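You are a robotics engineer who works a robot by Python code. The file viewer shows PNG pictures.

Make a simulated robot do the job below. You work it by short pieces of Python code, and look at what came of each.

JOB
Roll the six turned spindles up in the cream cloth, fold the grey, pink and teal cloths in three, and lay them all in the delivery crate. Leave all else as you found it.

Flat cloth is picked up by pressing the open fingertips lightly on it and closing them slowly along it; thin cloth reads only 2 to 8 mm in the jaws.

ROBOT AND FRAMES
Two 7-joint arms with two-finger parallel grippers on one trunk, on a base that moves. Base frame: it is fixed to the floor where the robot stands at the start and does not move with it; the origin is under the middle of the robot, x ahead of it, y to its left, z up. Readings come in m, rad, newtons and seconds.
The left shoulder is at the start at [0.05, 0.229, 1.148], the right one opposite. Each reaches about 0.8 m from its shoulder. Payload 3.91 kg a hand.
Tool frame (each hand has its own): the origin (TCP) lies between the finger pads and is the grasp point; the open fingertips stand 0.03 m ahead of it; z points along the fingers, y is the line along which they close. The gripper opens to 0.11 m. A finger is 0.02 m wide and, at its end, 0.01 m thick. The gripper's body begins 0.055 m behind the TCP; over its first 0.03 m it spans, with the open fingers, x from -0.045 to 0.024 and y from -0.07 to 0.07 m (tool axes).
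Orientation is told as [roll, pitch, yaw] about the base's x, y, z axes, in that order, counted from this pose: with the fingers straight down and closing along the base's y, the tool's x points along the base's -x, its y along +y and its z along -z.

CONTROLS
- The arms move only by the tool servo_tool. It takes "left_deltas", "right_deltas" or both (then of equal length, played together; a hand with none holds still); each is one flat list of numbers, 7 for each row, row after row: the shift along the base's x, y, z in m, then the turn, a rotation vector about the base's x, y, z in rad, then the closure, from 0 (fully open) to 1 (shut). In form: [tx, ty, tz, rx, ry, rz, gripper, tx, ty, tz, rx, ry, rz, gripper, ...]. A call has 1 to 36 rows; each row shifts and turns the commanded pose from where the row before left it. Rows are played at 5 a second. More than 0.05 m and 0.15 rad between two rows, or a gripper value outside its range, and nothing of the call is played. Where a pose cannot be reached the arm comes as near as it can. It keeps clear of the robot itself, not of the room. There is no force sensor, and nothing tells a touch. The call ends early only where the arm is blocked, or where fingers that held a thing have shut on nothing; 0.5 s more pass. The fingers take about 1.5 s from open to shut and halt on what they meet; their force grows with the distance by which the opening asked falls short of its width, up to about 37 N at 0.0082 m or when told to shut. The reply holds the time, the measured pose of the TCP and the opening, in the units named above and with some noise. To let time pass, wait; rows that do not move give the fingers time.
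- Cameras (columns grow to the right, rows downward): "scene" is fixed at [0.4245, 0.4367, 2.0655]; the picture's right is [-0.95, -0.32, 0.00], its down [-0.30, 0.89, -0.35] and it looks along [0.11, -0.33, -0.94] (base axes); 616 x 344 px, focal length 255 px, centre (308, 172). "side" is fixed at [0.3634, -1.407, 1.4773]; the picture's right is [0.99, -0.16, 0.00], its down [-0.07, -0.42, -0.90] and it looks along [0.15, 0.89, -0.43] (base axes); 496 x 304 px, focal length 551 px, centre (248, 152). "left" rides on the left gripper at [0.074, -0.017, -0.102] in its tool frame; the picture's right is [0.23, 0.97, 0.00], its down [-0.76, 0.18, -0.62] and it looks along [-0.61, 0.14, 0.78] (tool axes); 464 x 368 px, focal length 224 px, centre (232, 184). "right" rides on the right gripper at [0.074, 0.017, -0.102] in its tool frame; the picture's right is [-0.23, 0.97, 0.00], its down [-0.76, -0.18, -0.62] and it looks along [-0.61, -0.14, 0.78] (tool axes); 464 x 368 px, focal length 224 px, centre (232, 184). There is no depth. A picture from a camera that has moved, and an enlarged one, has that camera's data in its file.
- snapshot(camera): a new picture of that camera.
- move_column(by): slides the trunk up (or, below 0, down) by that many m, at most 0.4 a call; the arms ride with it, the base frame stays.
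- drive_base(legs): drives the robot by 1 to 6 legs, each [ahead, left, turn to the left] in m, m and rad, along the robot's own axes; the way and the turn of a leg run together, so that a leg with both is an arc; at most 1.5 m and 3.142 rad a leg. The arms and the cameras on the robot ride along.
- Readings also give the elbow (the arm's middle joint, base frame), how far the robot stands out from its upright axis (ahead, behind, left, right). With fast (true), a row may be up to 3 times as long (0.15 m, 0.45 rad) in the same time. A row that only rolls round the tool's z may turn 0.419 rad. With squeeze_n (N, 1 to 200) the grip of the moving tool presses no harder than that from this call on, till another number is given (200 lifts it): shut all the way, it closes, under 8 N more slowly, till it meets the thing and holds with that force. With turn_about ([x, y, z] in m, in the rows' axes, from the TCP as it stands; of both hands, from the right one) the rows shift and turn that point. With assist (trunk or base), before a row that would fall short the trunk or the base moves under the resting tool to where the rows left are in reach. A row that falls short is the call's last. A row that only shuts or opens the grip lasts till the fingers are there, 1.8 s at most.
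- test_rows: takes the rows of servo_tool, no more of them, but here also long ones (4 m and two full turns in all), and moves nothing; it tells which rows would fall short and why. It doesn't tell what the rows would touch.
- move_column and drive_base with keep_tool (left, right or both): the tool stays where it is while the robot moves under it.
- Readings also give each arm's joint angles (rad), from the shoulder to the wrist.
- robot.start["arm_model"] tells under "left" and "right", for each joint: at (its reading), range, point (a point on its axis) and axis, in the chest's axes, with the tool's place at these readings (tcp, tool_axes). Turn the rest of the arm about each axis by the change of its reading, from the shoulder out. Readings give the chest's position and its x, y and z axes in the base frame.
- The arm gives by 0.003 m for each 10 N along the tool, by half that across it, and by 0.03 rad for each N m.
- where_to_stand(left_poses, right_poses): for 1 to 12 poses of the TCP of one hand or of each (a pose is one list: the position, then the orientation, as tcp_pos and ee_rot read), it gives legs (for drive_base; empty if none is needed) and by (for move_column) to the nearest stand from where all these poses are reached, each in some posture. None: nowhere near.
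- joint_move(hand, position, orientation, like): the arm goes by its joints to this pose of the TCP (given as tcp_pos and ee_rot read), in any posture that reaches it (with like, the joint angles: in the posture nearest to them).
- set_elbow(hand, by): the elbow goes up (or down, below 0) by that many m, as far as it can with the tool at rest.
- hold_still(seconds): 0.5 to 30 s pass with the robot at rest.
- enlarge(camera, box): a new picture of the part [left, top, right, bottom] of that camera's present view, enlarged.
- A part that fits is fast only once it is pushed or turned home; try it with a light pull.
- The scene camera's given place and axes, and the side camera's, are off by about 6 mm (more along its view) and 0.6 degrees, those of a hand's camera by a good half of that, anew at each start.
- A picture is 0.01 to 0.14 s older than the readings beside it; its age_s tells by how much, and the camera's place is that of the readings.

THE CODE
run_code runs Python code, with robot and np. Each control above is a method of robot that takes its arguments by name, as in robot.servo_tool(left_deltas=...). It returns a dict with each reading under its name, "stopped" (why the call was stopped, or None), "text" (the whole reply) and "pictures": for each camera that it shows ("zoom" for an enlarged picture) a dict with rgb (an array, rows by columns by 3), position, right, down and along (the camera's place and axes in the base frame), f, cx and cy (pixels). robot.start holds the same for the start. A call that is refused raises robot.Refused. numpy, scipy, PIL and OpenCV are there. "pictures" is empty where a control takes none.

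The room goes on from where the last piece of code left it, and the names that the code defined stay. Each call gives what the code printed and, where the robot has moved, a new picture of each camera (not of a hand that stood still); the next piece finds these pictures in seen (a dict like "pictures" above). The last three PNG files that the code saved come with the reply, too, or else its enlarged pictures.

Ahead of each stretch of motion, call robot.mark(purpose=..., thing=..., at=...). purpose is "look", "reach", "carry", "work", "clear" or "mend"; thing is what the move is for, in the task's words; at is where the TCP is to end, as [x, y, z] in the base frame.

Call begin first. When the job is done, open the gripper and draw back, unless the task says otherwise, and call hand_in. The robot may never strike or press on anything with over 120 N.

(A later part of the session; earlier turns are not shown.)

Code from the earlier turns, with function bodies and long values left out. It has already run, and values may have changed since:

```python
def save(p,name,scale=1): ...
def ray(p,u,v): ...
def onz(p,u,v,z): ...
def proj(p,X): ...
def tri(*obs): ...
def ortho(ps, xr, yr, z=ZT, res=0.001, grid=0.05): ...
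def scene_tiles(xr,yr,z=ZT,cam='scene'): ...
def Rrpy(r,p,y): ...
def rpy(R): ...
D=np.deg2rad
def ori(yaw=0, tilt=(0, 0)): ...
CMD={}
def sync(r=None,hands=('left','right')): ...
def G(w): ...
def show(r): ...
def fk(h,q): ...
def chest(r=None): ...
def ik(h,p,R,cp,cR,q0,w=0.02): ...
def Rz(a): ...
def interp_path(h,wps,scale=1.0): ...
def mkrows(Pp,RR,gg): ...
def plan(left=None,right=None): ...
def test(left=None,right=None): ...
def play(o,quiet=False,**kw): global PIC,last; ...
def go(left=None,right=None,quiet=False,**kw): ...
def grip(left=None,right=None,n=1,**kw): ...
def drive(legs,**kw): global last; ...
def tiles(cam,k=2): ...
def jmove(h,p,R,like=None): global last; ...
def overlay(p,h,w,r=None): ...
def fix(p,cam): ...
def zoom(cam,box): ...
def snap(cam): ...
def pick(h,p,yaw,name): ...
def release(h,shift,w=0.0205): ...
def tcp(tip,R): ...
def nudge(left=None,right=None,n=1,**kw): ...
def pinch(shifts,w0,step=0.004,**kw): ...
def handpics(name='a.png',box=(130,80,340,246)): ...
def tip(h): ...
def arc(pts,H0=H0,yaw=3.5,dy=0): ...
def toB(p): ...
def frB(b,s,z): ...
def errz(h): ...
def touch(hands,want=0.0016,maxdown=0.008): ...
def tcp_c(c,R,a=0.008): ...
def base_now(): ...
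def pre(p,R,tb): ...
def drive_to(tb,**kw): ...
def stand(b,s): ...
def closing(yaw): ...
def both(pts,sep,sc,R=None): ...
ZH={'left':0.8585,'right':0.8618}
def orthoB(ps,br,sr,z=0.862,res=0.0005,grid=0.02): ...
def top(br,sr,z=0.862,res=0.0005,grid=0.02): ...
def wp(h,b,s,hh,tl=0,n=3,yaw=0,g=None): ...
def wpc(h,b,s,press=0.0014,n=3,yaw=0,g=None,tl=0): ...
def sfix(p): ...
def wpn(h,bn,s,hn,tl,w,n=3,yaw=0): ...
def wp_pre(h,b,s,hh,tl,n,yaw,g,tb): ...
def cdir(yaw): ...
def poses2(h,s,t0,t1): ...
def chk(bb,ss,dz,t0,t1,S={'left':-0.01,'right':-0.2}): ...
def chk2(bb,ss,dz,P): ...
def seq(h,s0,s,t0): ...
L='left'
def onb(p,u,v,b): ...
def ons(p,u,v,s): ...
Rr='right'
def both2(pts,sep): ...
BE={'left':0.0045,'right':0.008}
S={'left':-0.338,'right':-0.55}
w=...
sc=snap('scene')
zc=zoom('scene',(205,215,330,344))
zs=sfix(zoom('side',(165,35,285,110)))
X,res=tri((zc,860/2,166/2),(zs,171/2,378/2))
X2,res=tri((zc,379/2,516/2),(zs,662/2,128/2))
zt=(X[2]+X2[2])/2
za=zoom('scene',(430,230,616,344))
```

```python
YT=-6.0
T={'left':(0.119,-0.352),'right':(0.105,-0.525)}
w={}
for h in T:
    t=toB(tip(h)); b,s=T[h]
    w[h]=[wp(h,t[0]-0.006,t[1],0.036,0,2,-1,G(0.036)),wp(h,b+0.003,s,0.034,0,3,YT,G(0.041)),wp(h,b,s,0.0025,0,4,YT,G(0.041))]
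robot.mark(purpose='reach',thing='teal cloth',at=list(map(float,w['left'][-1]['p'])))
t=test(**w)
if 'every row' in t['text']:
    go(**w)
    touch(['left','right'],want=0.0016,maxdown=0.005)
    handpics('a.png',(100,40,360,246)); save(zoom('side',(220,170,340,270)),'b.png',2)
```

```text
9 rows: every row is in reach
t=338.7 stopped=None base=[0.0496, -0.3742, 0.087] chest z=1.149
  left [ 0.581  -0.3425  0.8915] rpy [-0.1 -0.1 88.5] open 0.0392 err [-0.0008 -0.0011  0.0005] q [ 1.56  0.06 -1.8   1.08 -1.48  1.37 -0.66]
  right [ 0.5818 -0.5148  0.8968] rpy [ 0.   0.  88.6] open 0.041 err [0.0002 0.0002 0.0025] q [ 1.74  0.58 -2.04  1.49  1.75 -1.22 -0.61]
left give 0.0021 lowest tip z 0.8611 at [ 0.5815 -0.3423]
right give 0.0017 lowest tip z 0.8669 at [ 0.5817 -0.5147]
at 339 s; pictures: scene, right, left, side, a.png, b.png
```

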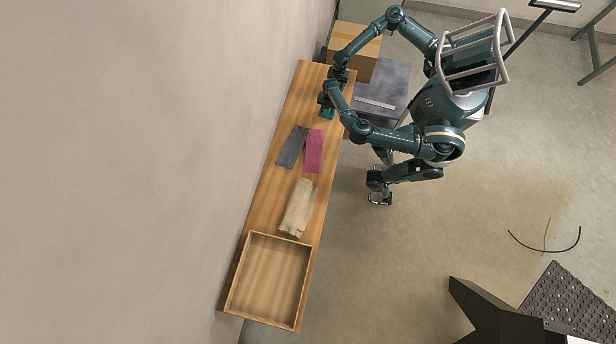

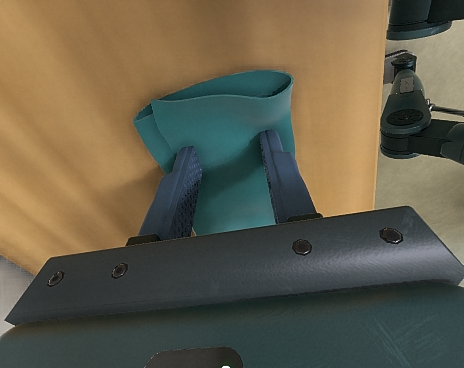

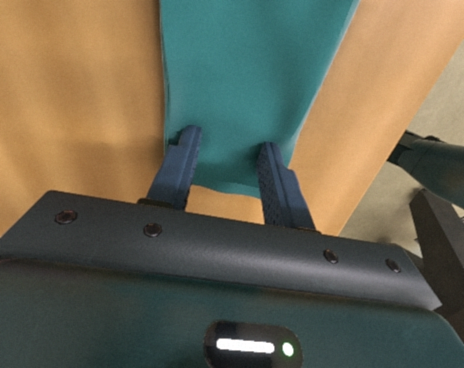

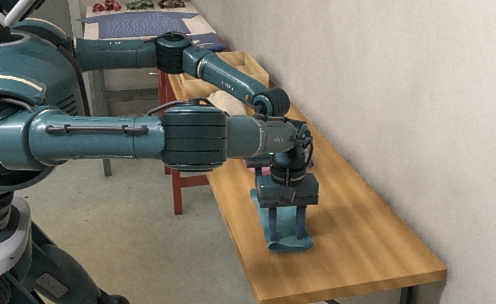

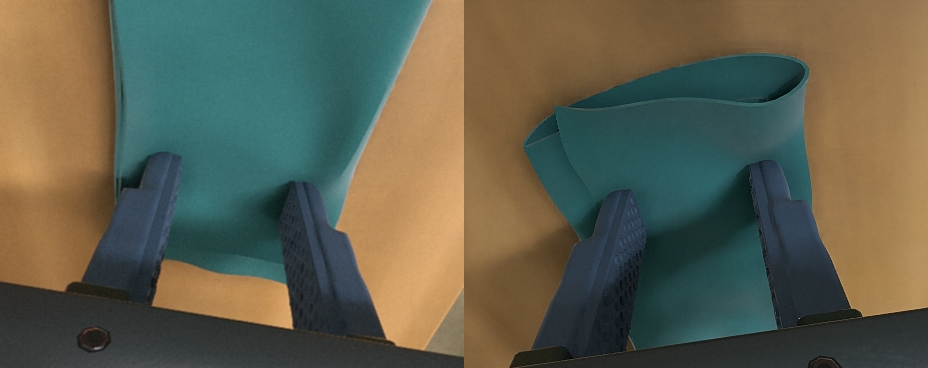

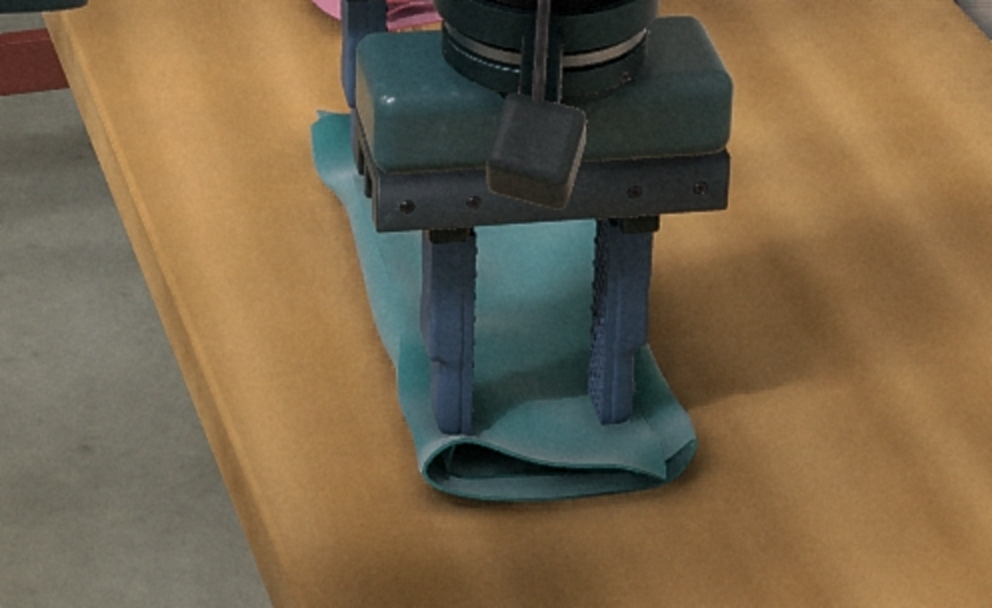

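```python
pinch({'left':[0,0,0],'right':[0,0,0]},0.041,step=0.0035)
handpics('a.png',(130,60,330,220)); save(zoom('side',(240,200,330,270)),'b.png',2)
```

```text
t=343.9 stopped=None base=[0.0496, -0.3742, 0.087] chest z=1.149
  left [ 0.5815 -0.3423  0.8906] rpy [ 0.  -0.3 88.5] open 0.0025 err [-0.0003 -0.0009  0.0016] q [ 1.56  0.05 -1.8   1.08 -1.48  1.37 -0.67]
  right [ 0.581  -0.5148  0.8958] rpy [-0.2  0.1 88.7] open 0.0022 err [-0.0006  0.0002  0.0006] q [ 1.74  0.58 -2.03  1.5   1.75 -1.22 -0.61]
at 344 s; pictures: scene, right, left, side, a.png, b.png
```

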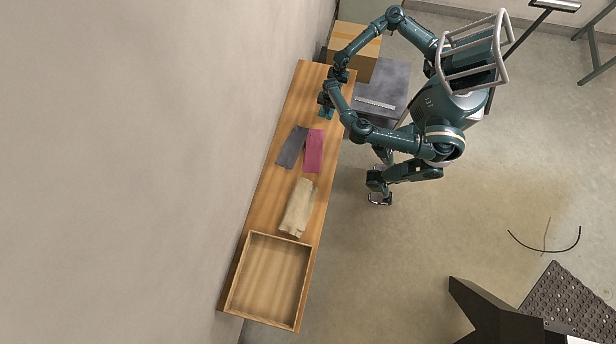

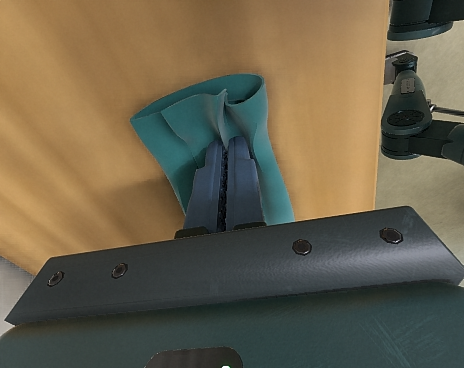

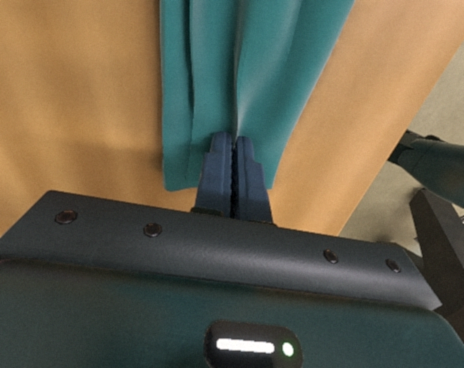

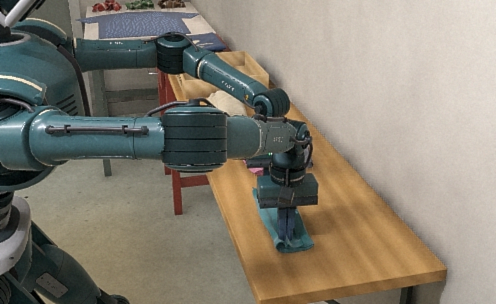

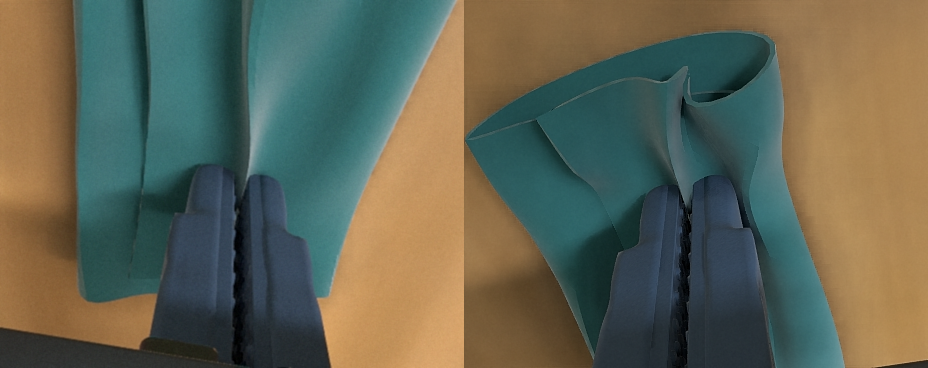

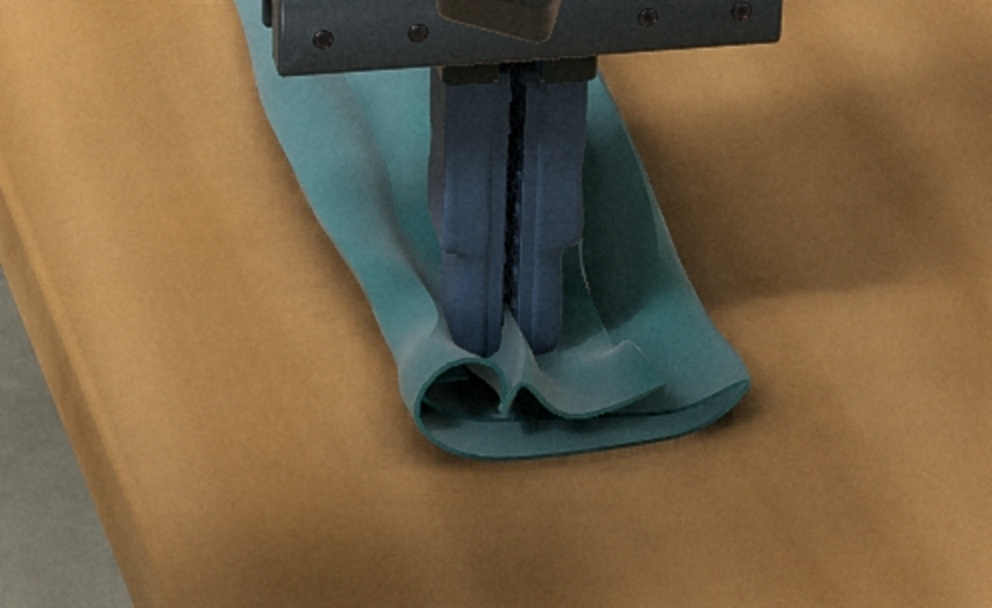

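```python
robot.mark(purpose='mend',thing='teal cloth',at=list(map(float,CMD[L]['p'])))
n=7; o={}
for h,dz in (('left',0.0002),('right',-0.0006)):
    o[h]=np.array([np.r_[0,0,dz if i==0 else 0,0,0,0,G(x)] for i,x in enumerate(np.linspace(0.002,0.042,n+1)[1:])])
play(o)
save(np.hstack([orthoB(tiles('left'),(0.04,0.20),(-0.44,-0.29),z=ZH['left']+0.006,res=0.0003,grid=0.02),orthoB(tiles('right'),(0.04,0.20),(-0.62,-0.47),z=ZH['right']+0.006,res=0.0003,grid=0.02)]),'a.png'); save(zoom('side',(230,180,330,270)),'b.png',2)
```

```text
t=347.1 stopped=None base=[0.0496, -0.3742, 0.087] chest z=1.149
  left [ 0.5817 -0.342   0.8917] rpy [-0.2 -0.3 88.6] open 0.0414 err [-0.0001 -0.0006  0.0025] q [ 1.56  0.06 -1.8   1.08 -1.48  1.37 -0.66]
  right [ 0.5821 -0.5149  0.8962] rpy [-0.4 -0.3 88.7] open 0.0407 err [0.0005 0.0001 0.0016] q [ 1.74  0.58 -2.03  1.49  1.75 -1.21 -0.61]
at 347 s; pictures: scene, right, left, side, a.png, b.png
```

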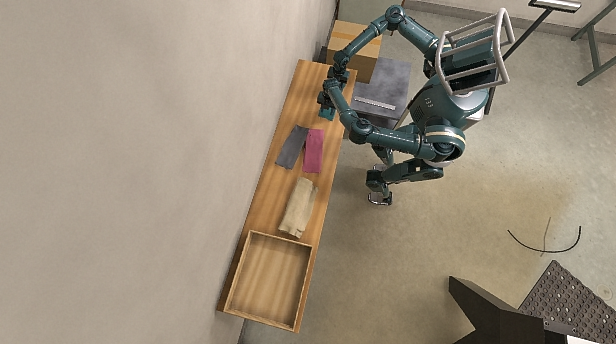

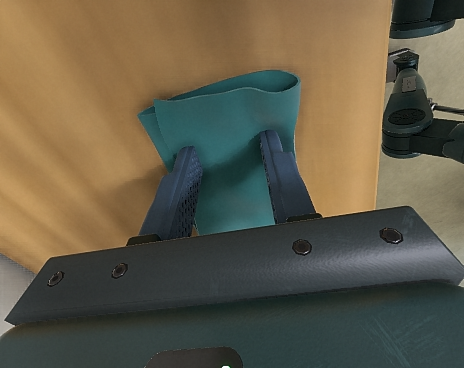

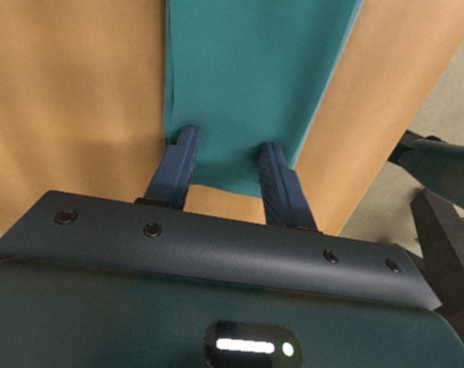

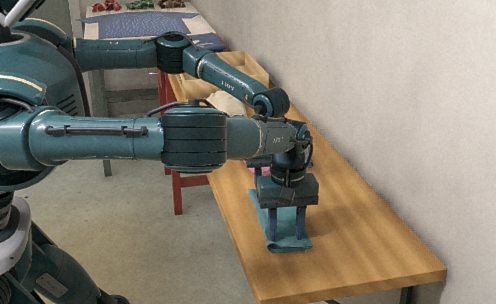

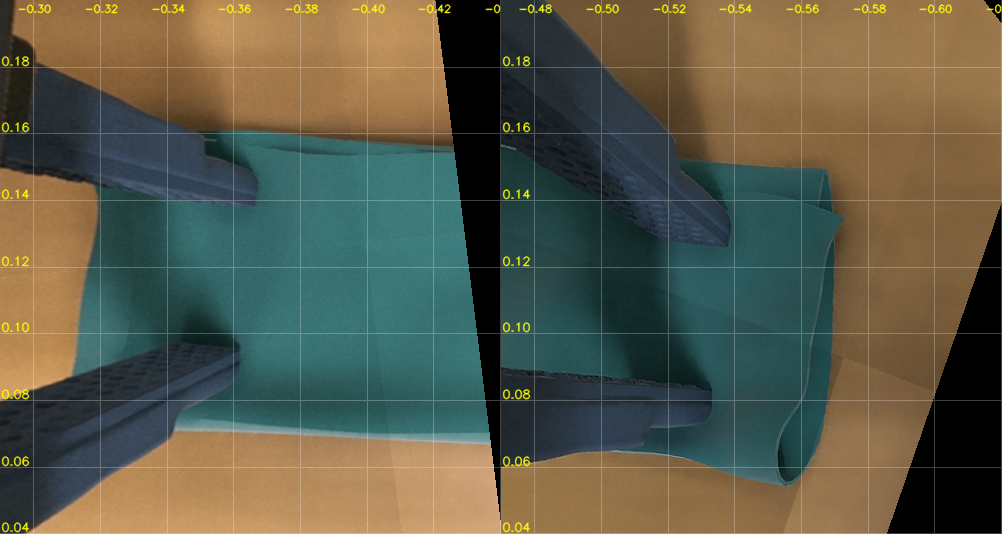

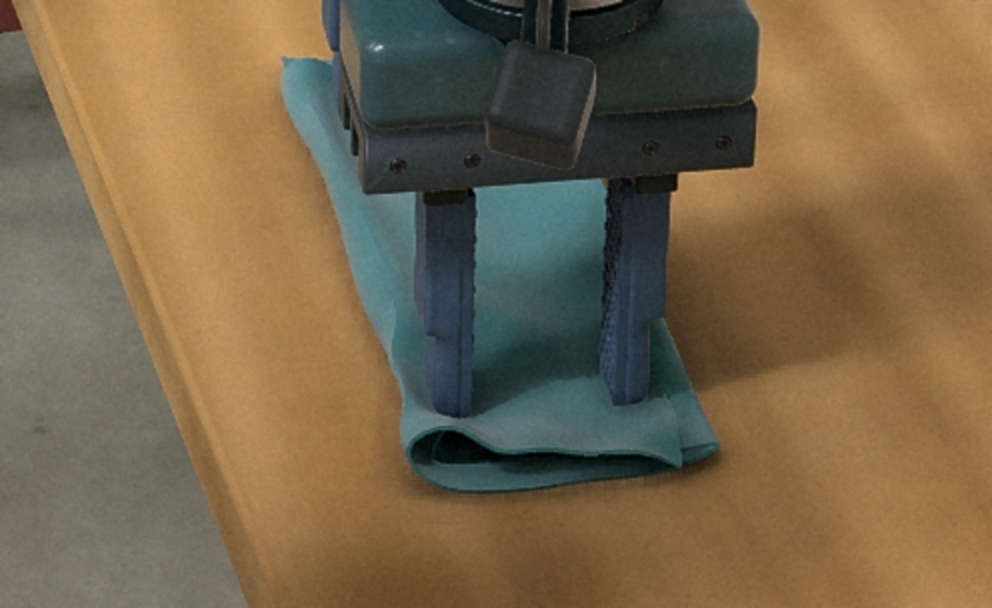

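```python
def wpf(h,bf,s,hf,tl,w,n=3,yaw=0):
    return wp(h,bf-w/2*np.cos(D(tl)),s,hf-w/2*np.sin(D(tl)),tl,n,yaw,G(w))
S={'left':-0.322,'right':-0.496}; NOSE={'left':0.048,'right':0.042}; OV=0.028
def slide_plan(h,hh):
    bc=BE[h]+NOSE[h]-OV
    return bc,[wp(h,bc,S[h],hh,0,7,0,CMD[h]['g'])]
def under(h,bf,hf):
    be=BE[h]; s=S[h]
    return [wpf(h,bf,s,hf,2,bf-be+OV+0.012,2),wpf(h,bf,s,hf,22,(bf-be+OV+0.010)/np.cos(D(22)),3),wpf(h,bf,s,hf,40,(bf-be+0.013)/np.cos(D(40)),3)]
w={}
for h in S:
    hh=toB(tip(h))[2]-ZH[h]; bc,w[h]=slide_plan(h,hh); print(h,hh,bc)
    w[h]+=under(h,bc+0.021,hh+0.0005)
    w[h]+=[wpn(h,BE[h]-0.012,S[h],-0.019,40,0.045,2),wpn(h,BE[h]-0.004,S[h],0.005,40,0.01,4)]
t=test(**w)
```

```text
left 0.0006999999999999229 0.024499999999999997
right 0.0027999999999999137 0.022000000000000002
21 rows: every row is in reach
at 347 s; pictures: scene, side
```

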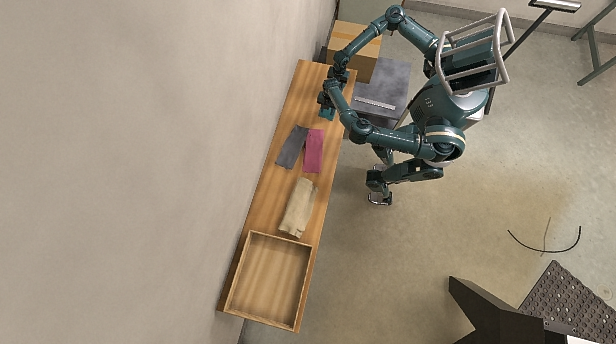

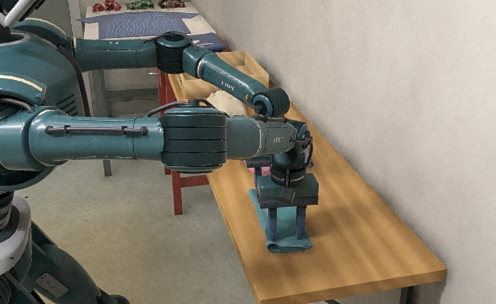

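```python
robot.mark(purpose='carry',thing='teal cloth',at=list(map(float,w['left'][0]['p'])))
HH={'left':0.0013,'right':0.0028}
w1={}
for h in S:
    t=toB(tip(h)); bc=BE[h]+NOSE[h]-OV; f=0.4
    w1[h]=[wp(h,t[0]+f*(bc-t[0]),t[1]+f*(S[h]-t[1]),HH[h],0,4,YT*(1-f),CMD[h]['g'])]
go(**w1)
handpics('a.png',(100,40,360,246)); save(zoom('side',(210,180,320,270)),'b.png',2)
```

```text
t=348.3 stopped=None base=[0.0496, -0.3742, 0.087] chest z=1.149
  left [ 0.5432 -0.3331  0.8915] rpy [-0.2  0.1 90.9] open 0.0425 err [ 0.     -0.0006  0.0017] q [ 1.6   0.16 -1.84  1.33 -1.48  1.32 -0.48]
  right [ 0.5483 -0.5064  0.8961] rpy [-0.3 -0.1 90.9] open 0.041 err [ 0.0007 -0.0003  0.0015] q [ 1.78  0.61 -2.06  1.65  1.72 -1.19 -0.53]
at 348 s; pictures: scene, right, left, side, a.png, b.png
```

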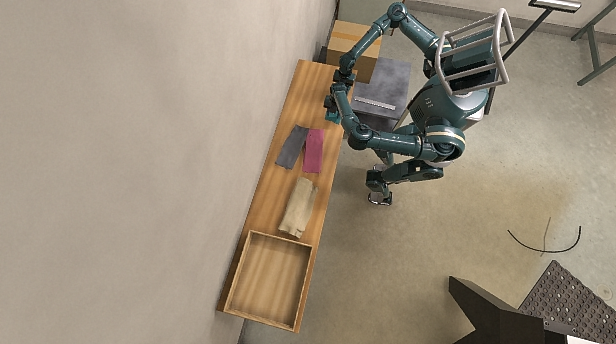

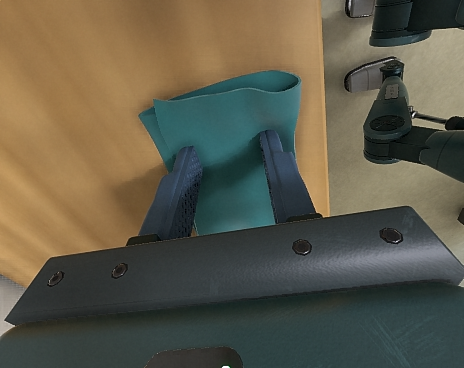

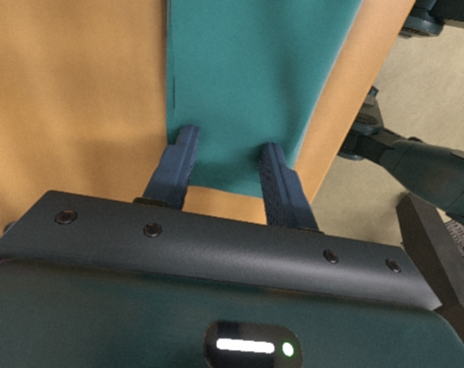

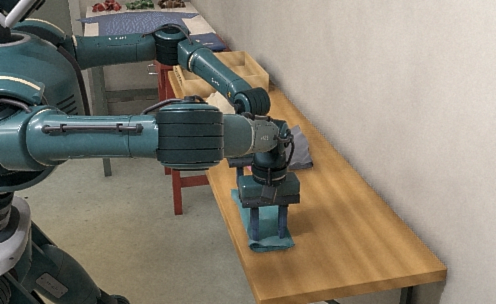

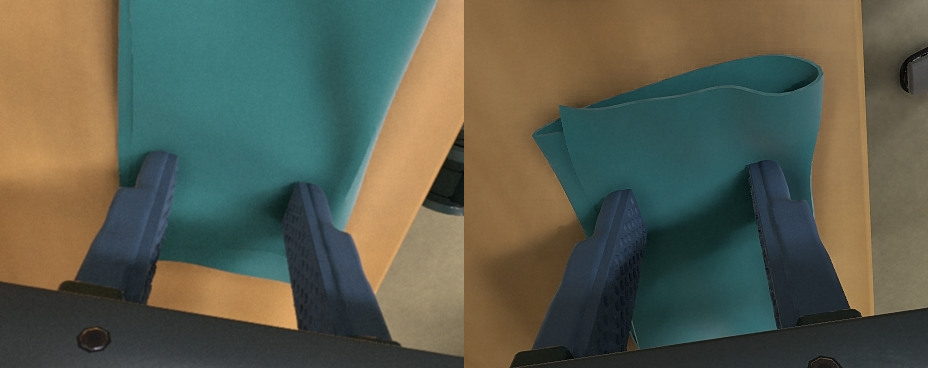

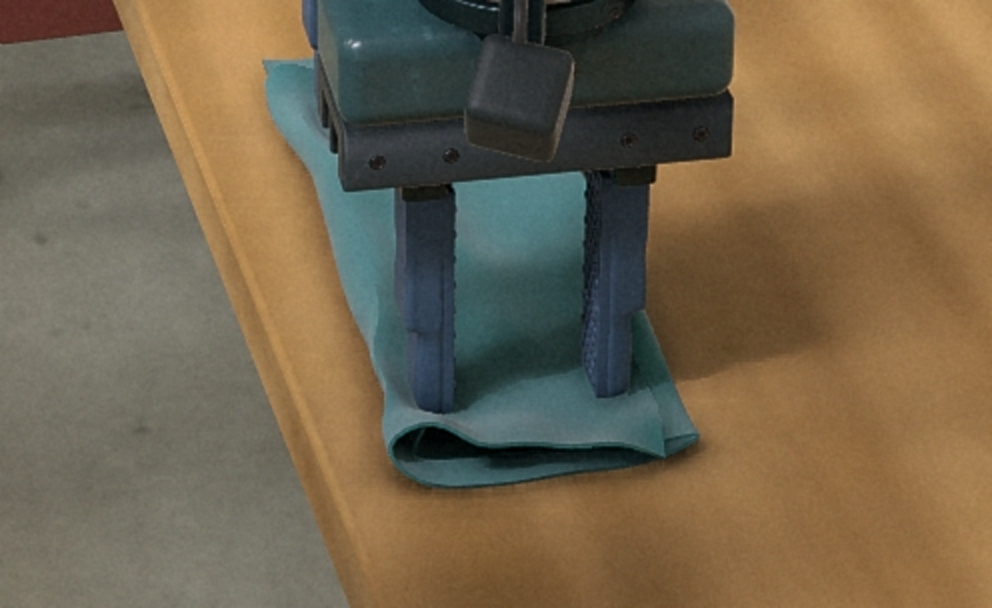

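```python
def under(h,bf,hf):
    be=BE[h]; s=S[h]
    return [wpf(h,bf,s,hf,2,bf-be+OV+0.010,4),wpf(h,bf,s,hf,22,(bf-be+OV+0.010)/np.cos(D(22)),3),wpf(h,bf,s,hf,40,(bf-be+0.014)/np.cos(D(40)),4)]
w={}
for h in S:
    bc=BE[h]+NOSE[h]-OV
    w[h]=[wp(h,bc,S[h],HH[h]+0.0003,0,5,0,CMD[h]['g'])]+under(h,bc+0.021,HH[h]+0.0004)
t=test(**w)
if 'every row' in t['text']:
    go(**w)
    handpics('a.png',(100,40,360,246)); save(zoom('side',(170,170,300,280)),'b.png',2)
```

```text
16 rows: every row is in reach
t=352.0 stopped=None base=[0.0496, -0.3742, 0.087] chest z=1.149
  left [ 0.4586 -0.3221  0.8608] rpy [-40.2   0.2  94.5] open 0.0727 err [-0.0009 -0.001   0.0007] q [ 1.63  0.19 -2.13  2.06 -2.47  1.38  0.57]
  right [ 0.4736 -0.4944  0.8678] rpy [-40.1  -0.1  94.6] open 0.0637 err [-0.0003  0.0001  0.0004] q [ 1.63  0.72 -2.19  2.3   0.46 -1.28  0.37]
at 352 s; pictures: scene, right, left, side, a.png, b.png
```

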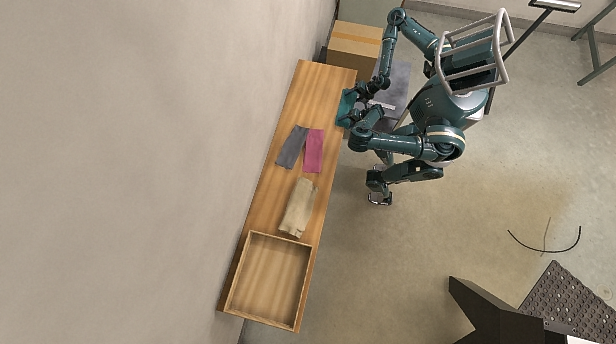

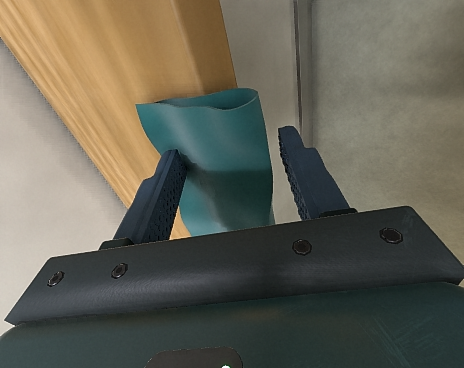

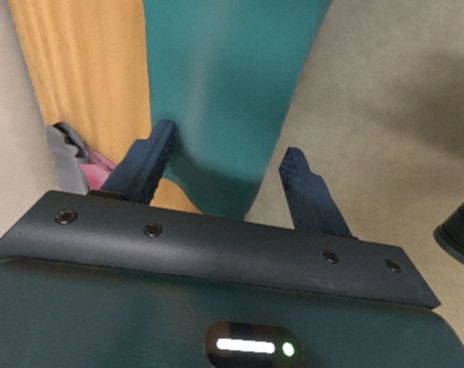

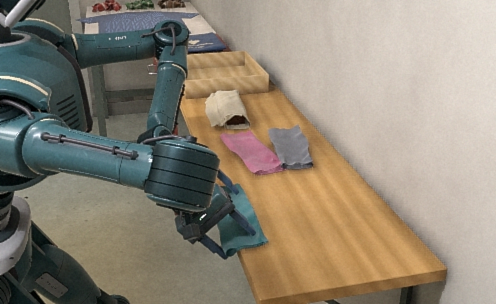

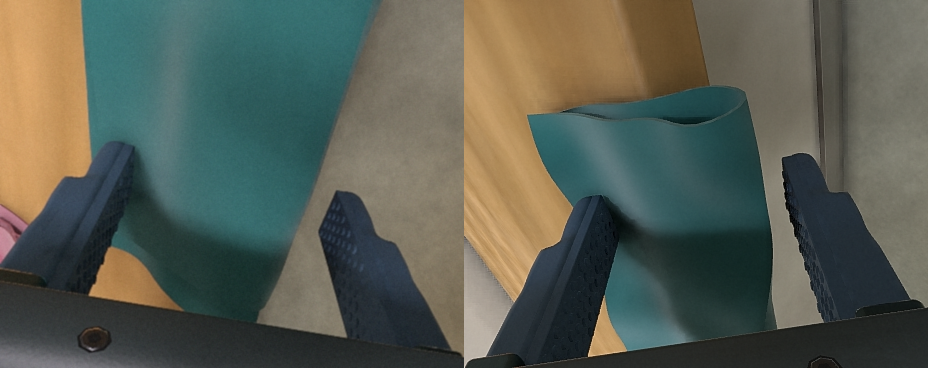

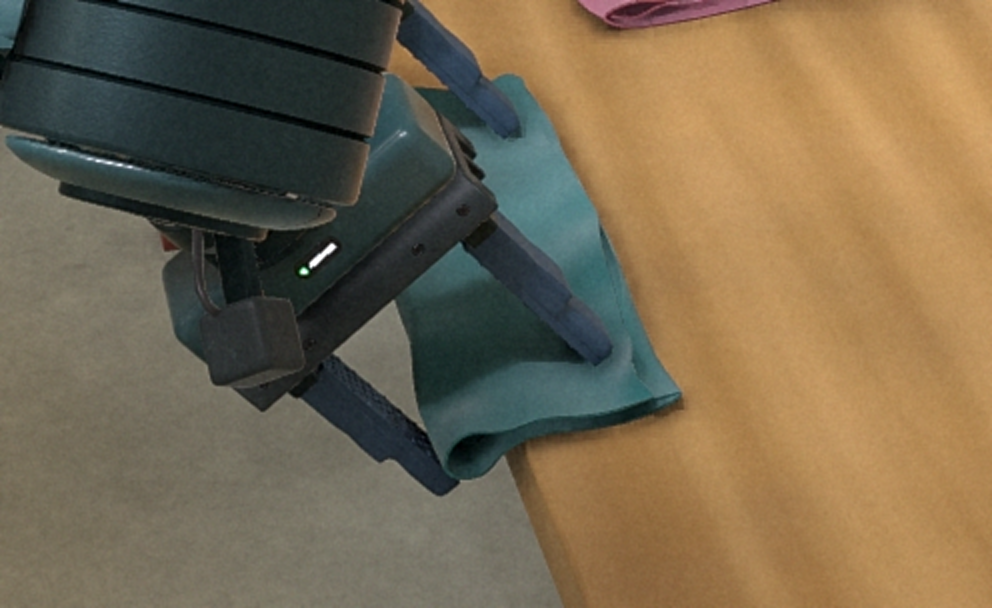

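```python
w={}
for h,h0,w0 in (('left',-0.036,0.061),('right',-0.033,0.056)):
    be=BE[h]; s=S[h]
    w[h]=[wpn(h,be-0.009,s,h0,40,w0,1),wpn(h,be-0.013,s,-0.019,40,0.048,2),wpn(h,be-0.011,s,-0.006,40,0.036,2),wpn(h,be-0.005,s,0.005,40,0.022,2),wpn(h,be-0.004,s,0.007,40,0.003,3)]
t=test(**w)
if 'every row' in t['text']:
    go(**w,quiet=True); grip(left=1.0,right=1.0)
    handpics('a.png',(130,60,330,220)); save(zoom('side',(190,190,290,270)),'b.png',2)
```

```text
10 rows: every row is in reach
t=355.7 stopped=None base=[0.0496, -0.3742, 0.087] chest z=1.149
  left [ 0.443  -0.3233  0.8898] rpy [-40.1   0.   94.5] open 0.009 err [-0.0002 -0.0009  0.0004] q [ 1.68  0.2  -2.08  2.14 -2.4   1.44  0.58]
  right [ 0.4602 -0.496   0.8934] rpy [-40.3  -0.2  94.7] open 0.0032 err [-0.0003 -0.0004  0.0007] q [ 1.68  0.75 -2.16  2.38  0.51 -1.33  0.35]
at 356 s; pictures: scene, right, left, side, a.png, b.png
```

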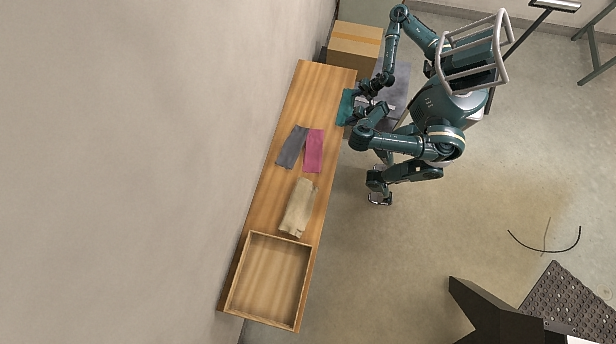

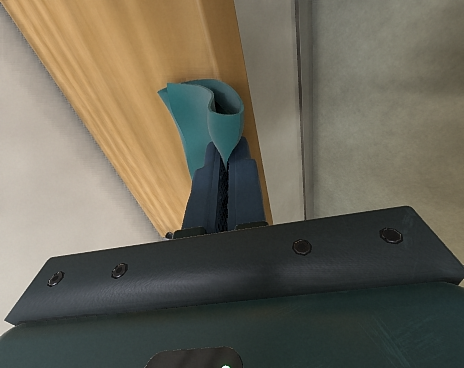

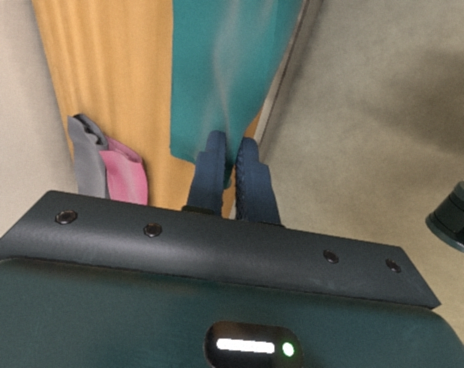

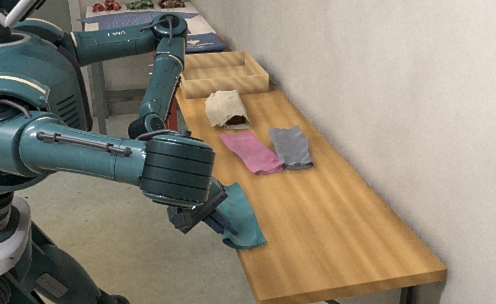

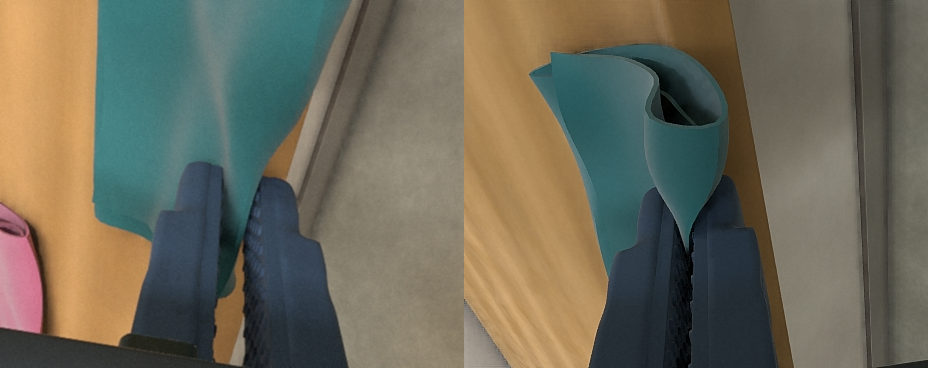

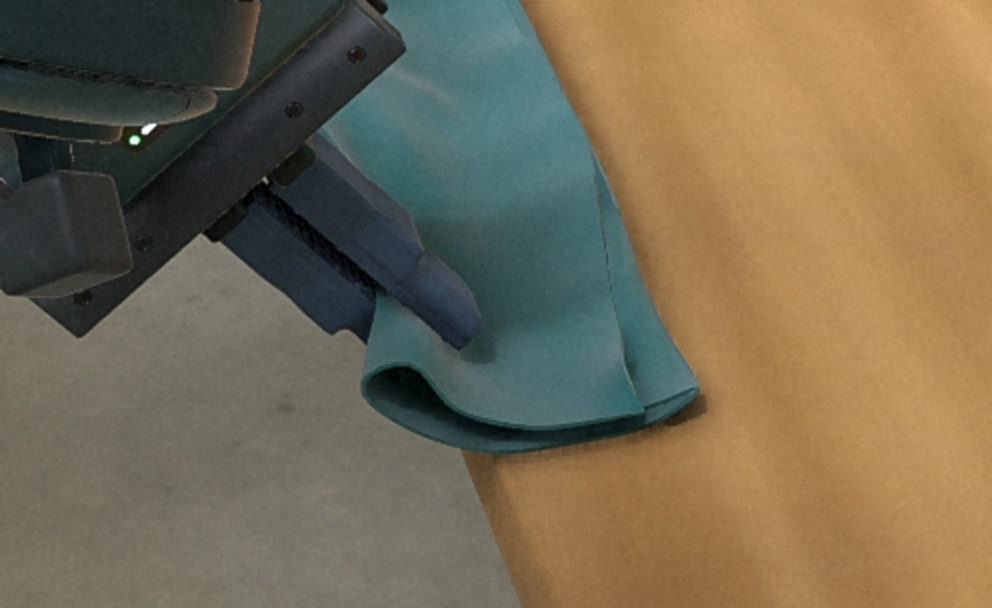

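```python
SEP=S['left']-S['right']; c0=(S['left']+S['right'])/2
DB={'left':0.0,'right':0.004}
w=both2([(0.008,0.035,2,39,c0+0.003),(0.06,0.10,4,34,c0+0.04),(0.19,0.15,6,30,-0.345+0.077)],SEP)
robot.mark(purpose='carry',thing='teal cloth',at=list(map(float,wp(L,0.237,0.517+SEP/2,0.02,25)['p'])))
t=test(**w)
if 'every row' in t['text']:
    go(**w)
    handpics('a.png',(130,20,330,200)); save(zoom('side',(210,70,350,190)),'b.png',2)
```

```text
12 rows: every row is in reach
t=358.7 stopped=None base=[0.0496, -0.3742, 0.087] chest z=1.149
  left [ 0.6241 -0.167   1.0349] rpy [-30.1  -0.1  94.5] open 0.0086 err [ 0.0001 -0.0005  0.0004] q [ 1.92  0.6  -1.91  1.6  -1.74  1.14 -0.51]
  right [ 0.6417 -0.339   1.0382] rpy [-30.4  -0.3  94.5] open 0.0032 err [-0.0002  0.0006  0.0004] q [ 1.86  0.2  -1.83  1.36  1.4  -1.23 -0.34]
at 359 s; pictures: scene, right, left, side, a.png, b.png
```

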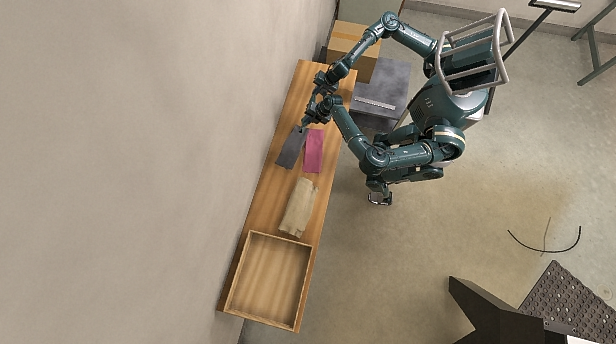

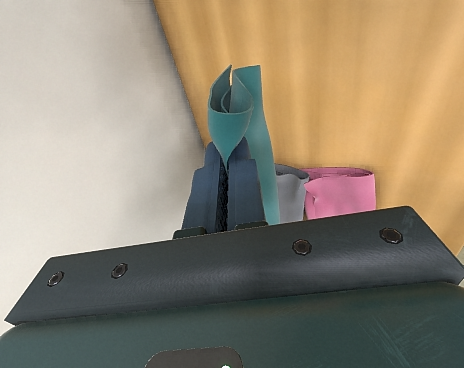

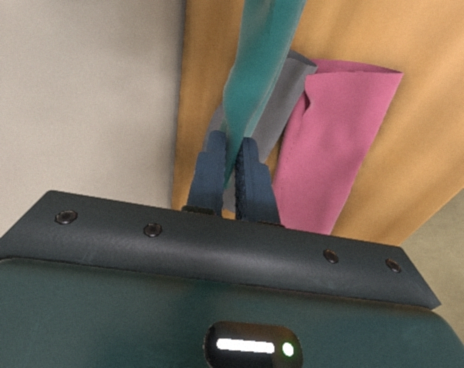

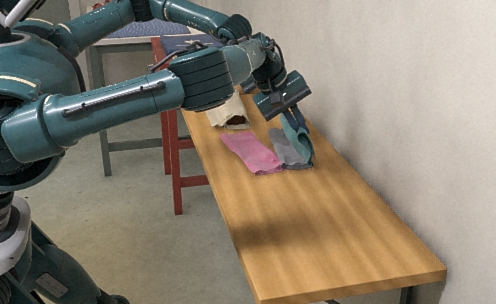

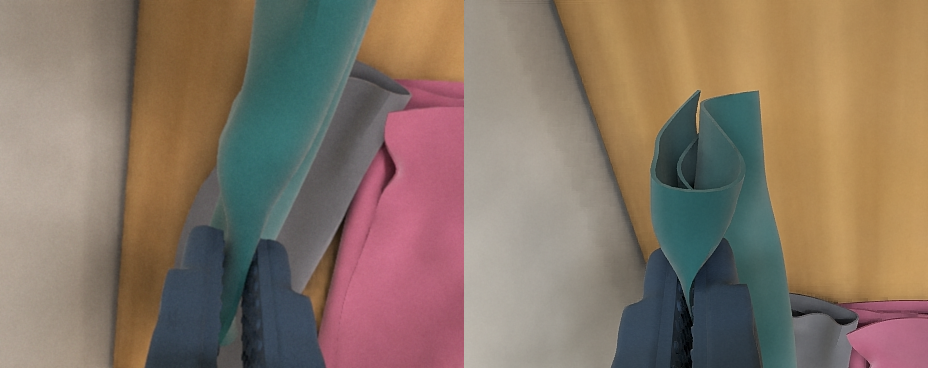

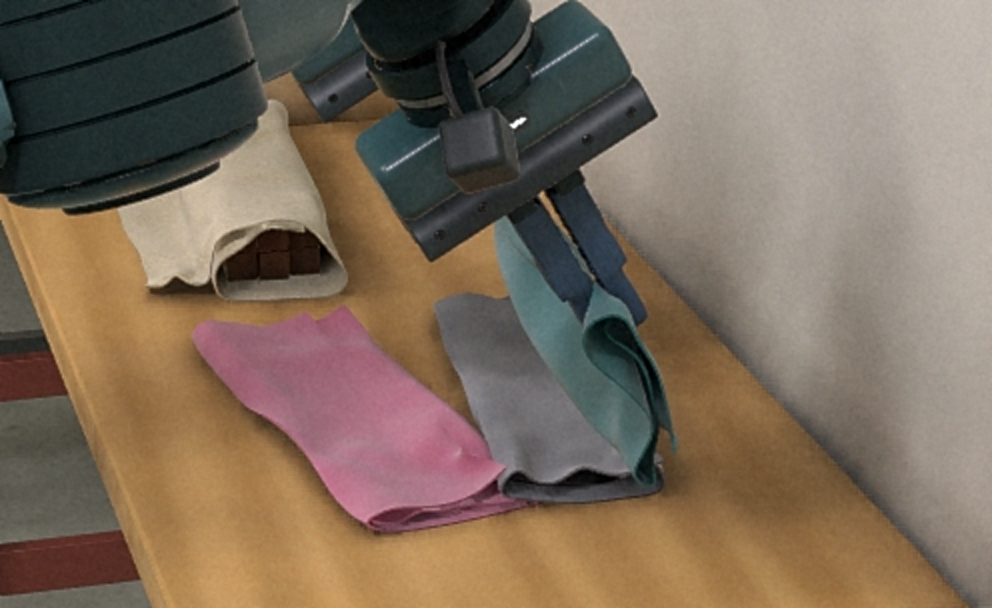

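```python
r=drive_to(stand(-0.40,0.44))
for h in ('left','right'): print(h,toB(tip(h)))
save(np.hstack([snap('left')['rgb'],snap('right')['rgb']]),'a.png',1.5)
save(top((-0.02,0.38),(0.30,0.72),z=0.926,res=0.0005),'b.png'); save(zoom('side',(165,15,305,110)),'c.png',2)
```

```text
t=366.2 stopped=None base=[0.0059, 0.3971, 0.079] chest z=1.149
  left [0.5782 0.6038 1.0349] rpy [-30.2  -0.1  94.3] open 0.0086 err [0. 0. 0.] q [ 1.92  0.6  -1.91  1.61 -1.74  1.14 -0.51]
  right [0.5952 0.4313 1.0374] rpy [-30.3  -0.3  94.3] open 0.0032 err [0. 0. 0.] q [ 1.86  0.2  -1.83  1.36  1.4  -1.23 -0.34]
left [0.2056 0.5905 1.009 ]
right [0.2089 0.4173 1.0115]
at 366 s; pictures: scene, right, left, side, a.png, b.png, c.png
```

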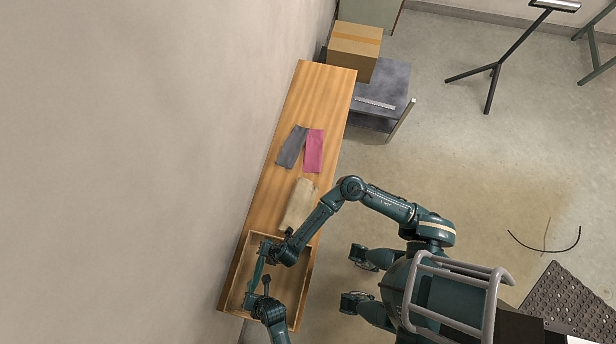

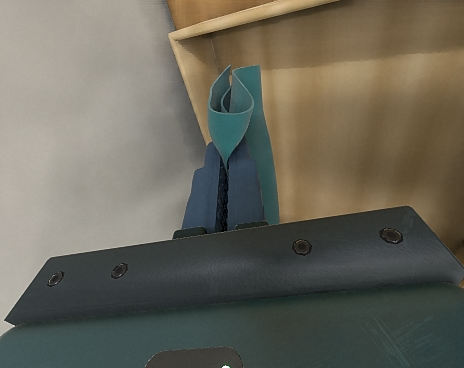

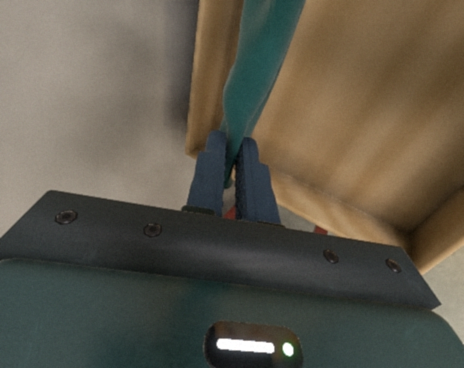

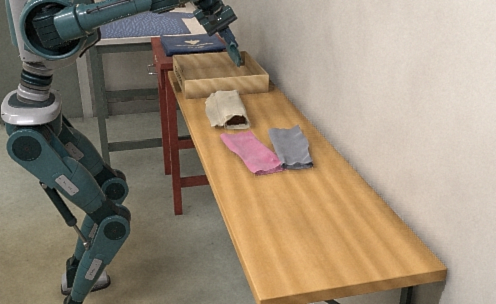

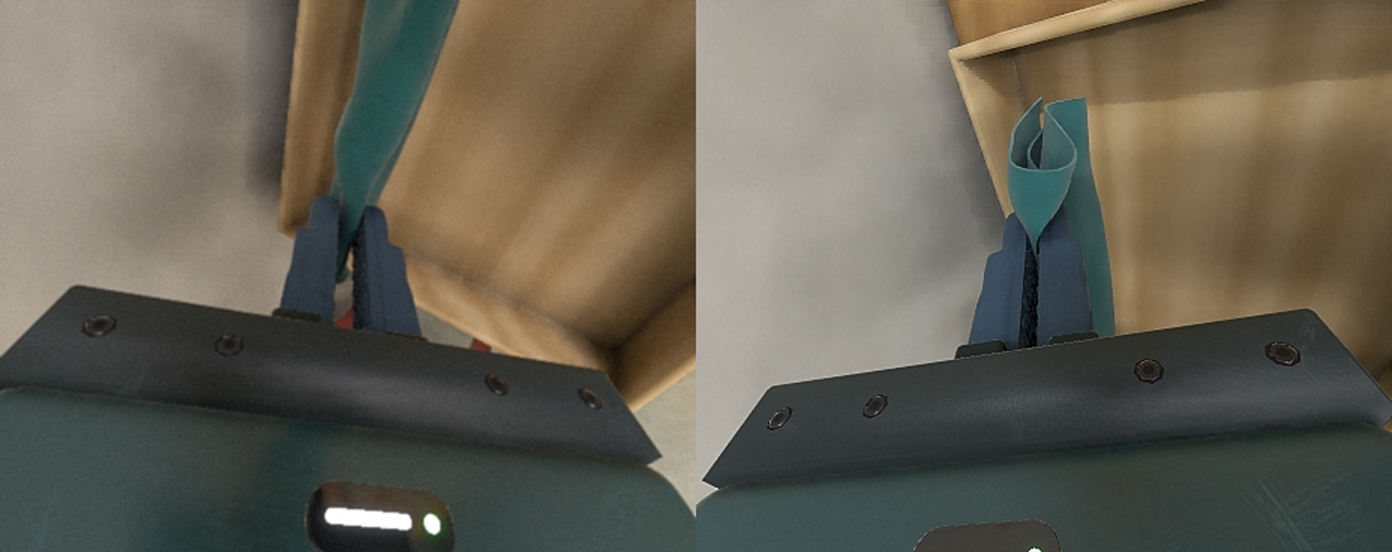

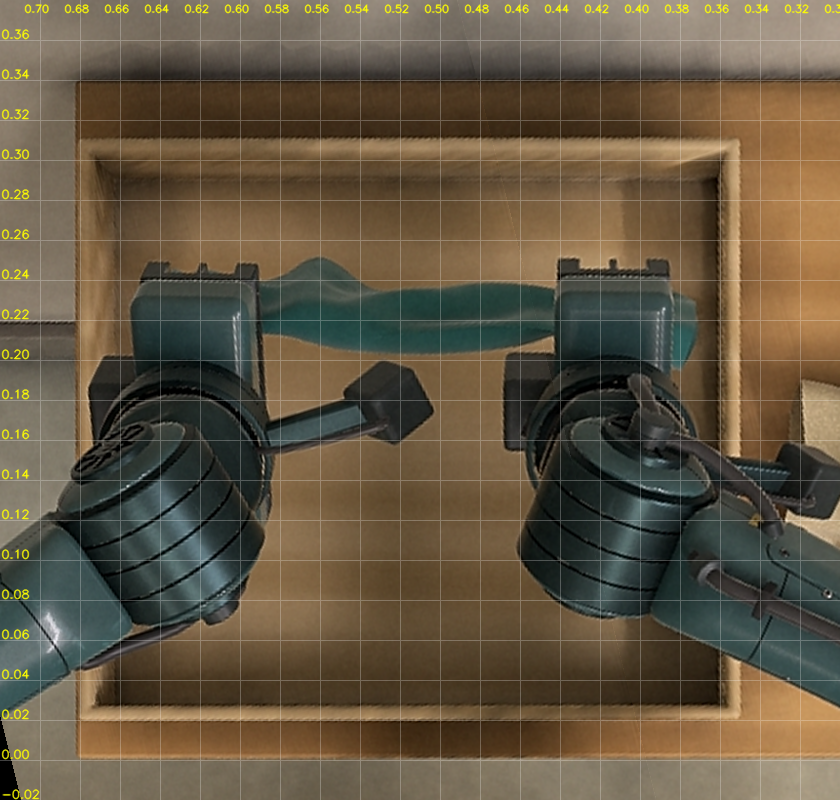

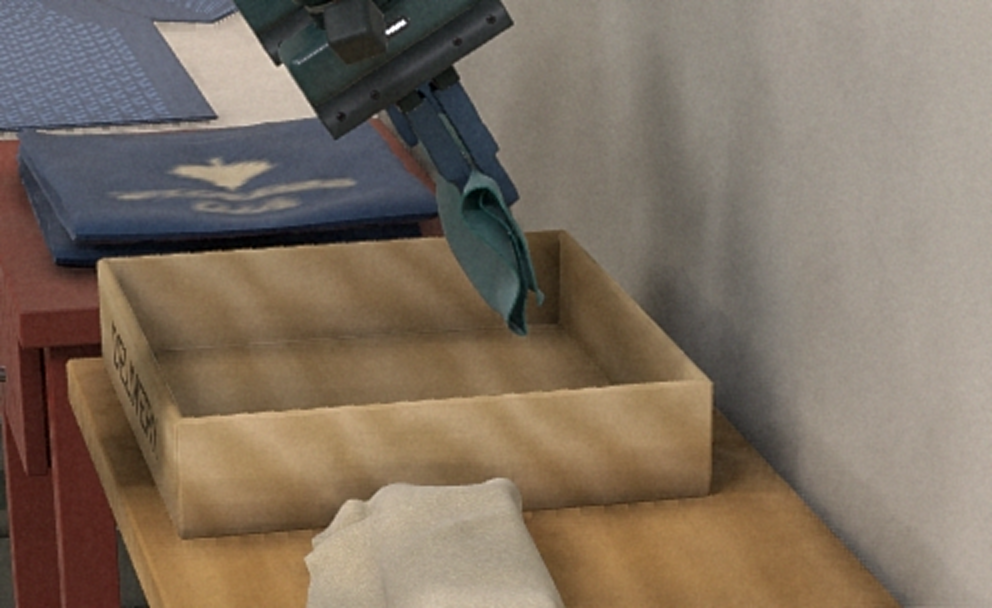

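```python
pr=snap('right'); pl=snap('left')
print('right: far-right outer top',toB(onz(pr,168.5,33,ZH['right']+0.064)),'inner',toB(onz(pr,176,40,ZH['right']+0.064)))
print('left: far rim outer',toB(onz(pl,195,30,ZH['left']+0.064)),toB(onz(pl,187,140,ZH['left']+0.064)))
zs=sfix(zoom('side',(165,15,305,110)))
print('floor corner far-left', ons(zs,559/2,323/2,0.675), 'rim',ons(zs,559/2,232/2,0.675))
FL=0.007
w=both2([(0.250,FL+0.105,3,33,0.519),(0.262,FL+0.062,3,35,0.519),(0.248,FL+0.035,3,35,0.519),(0.228,FL+0.016,3,35,0.519)],SEP)
t=test(**w)
```

```text
right: far-right outer top [0.3113 0.3487 0.9258] inner [0.3049 0.3555 0.9258]
left: far rim outer [0.3094 0.5421 0.9225] [0.3045 0.6602 0.9225]
floor corner far-left [0.3055 0.675  0.8706] rim [0.3057 0.675  0.9278]
12 rows: every row is in reach
at 366 s; pictures: scene, side, 1012_zoom.png
```

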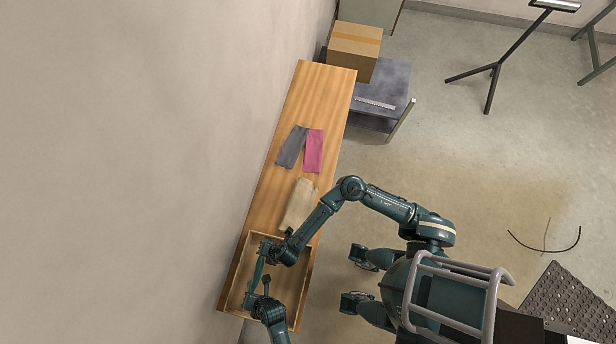

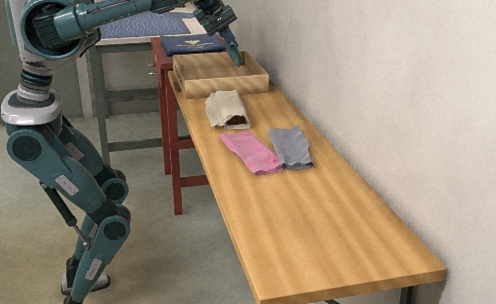

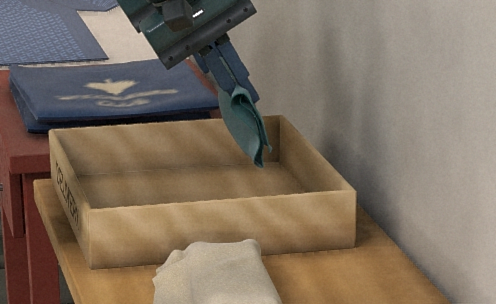

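```python
w=both2([(0.244,FL+0.105,3,33,0.519),(0.256,FL+0.062,3,35,0.519),(0.245,FL+0.035,3,35,0.519),(0.231,FL+0.016,3,35,0.519)],SEP)
go(**w)
handpics('a.png',(100,20,360,226)); save(zoom('scene',(205,215,330,344)),'b.png',2); save(zoom('side',(165,25,285,105)),'c.png',2)
```

```text
t=369.1 stopped=None base=[0.0059, 0.3972, 0.079] chest z=1.149
  left [0.6002 0.6213 0.9062] rpy [-34.9   0.   94.5] open 0.009 err [0.0001 0.0002 0.0001] q [ 1.68  0.58 -2.02  1.54 -2.08  0.89 -0.34]
  right [0.6175 0.4484 0.9094] rpy [-35.    0.3  94.5] open 0.0032 err [-0.0005  0.0005  0.    ] q [ 1.64  0.1  -1.97  1.24  1.13 -1.03 -0.19]
at 369 s; pictures: scene, right, left, side, a.png, b.png, c.png
```

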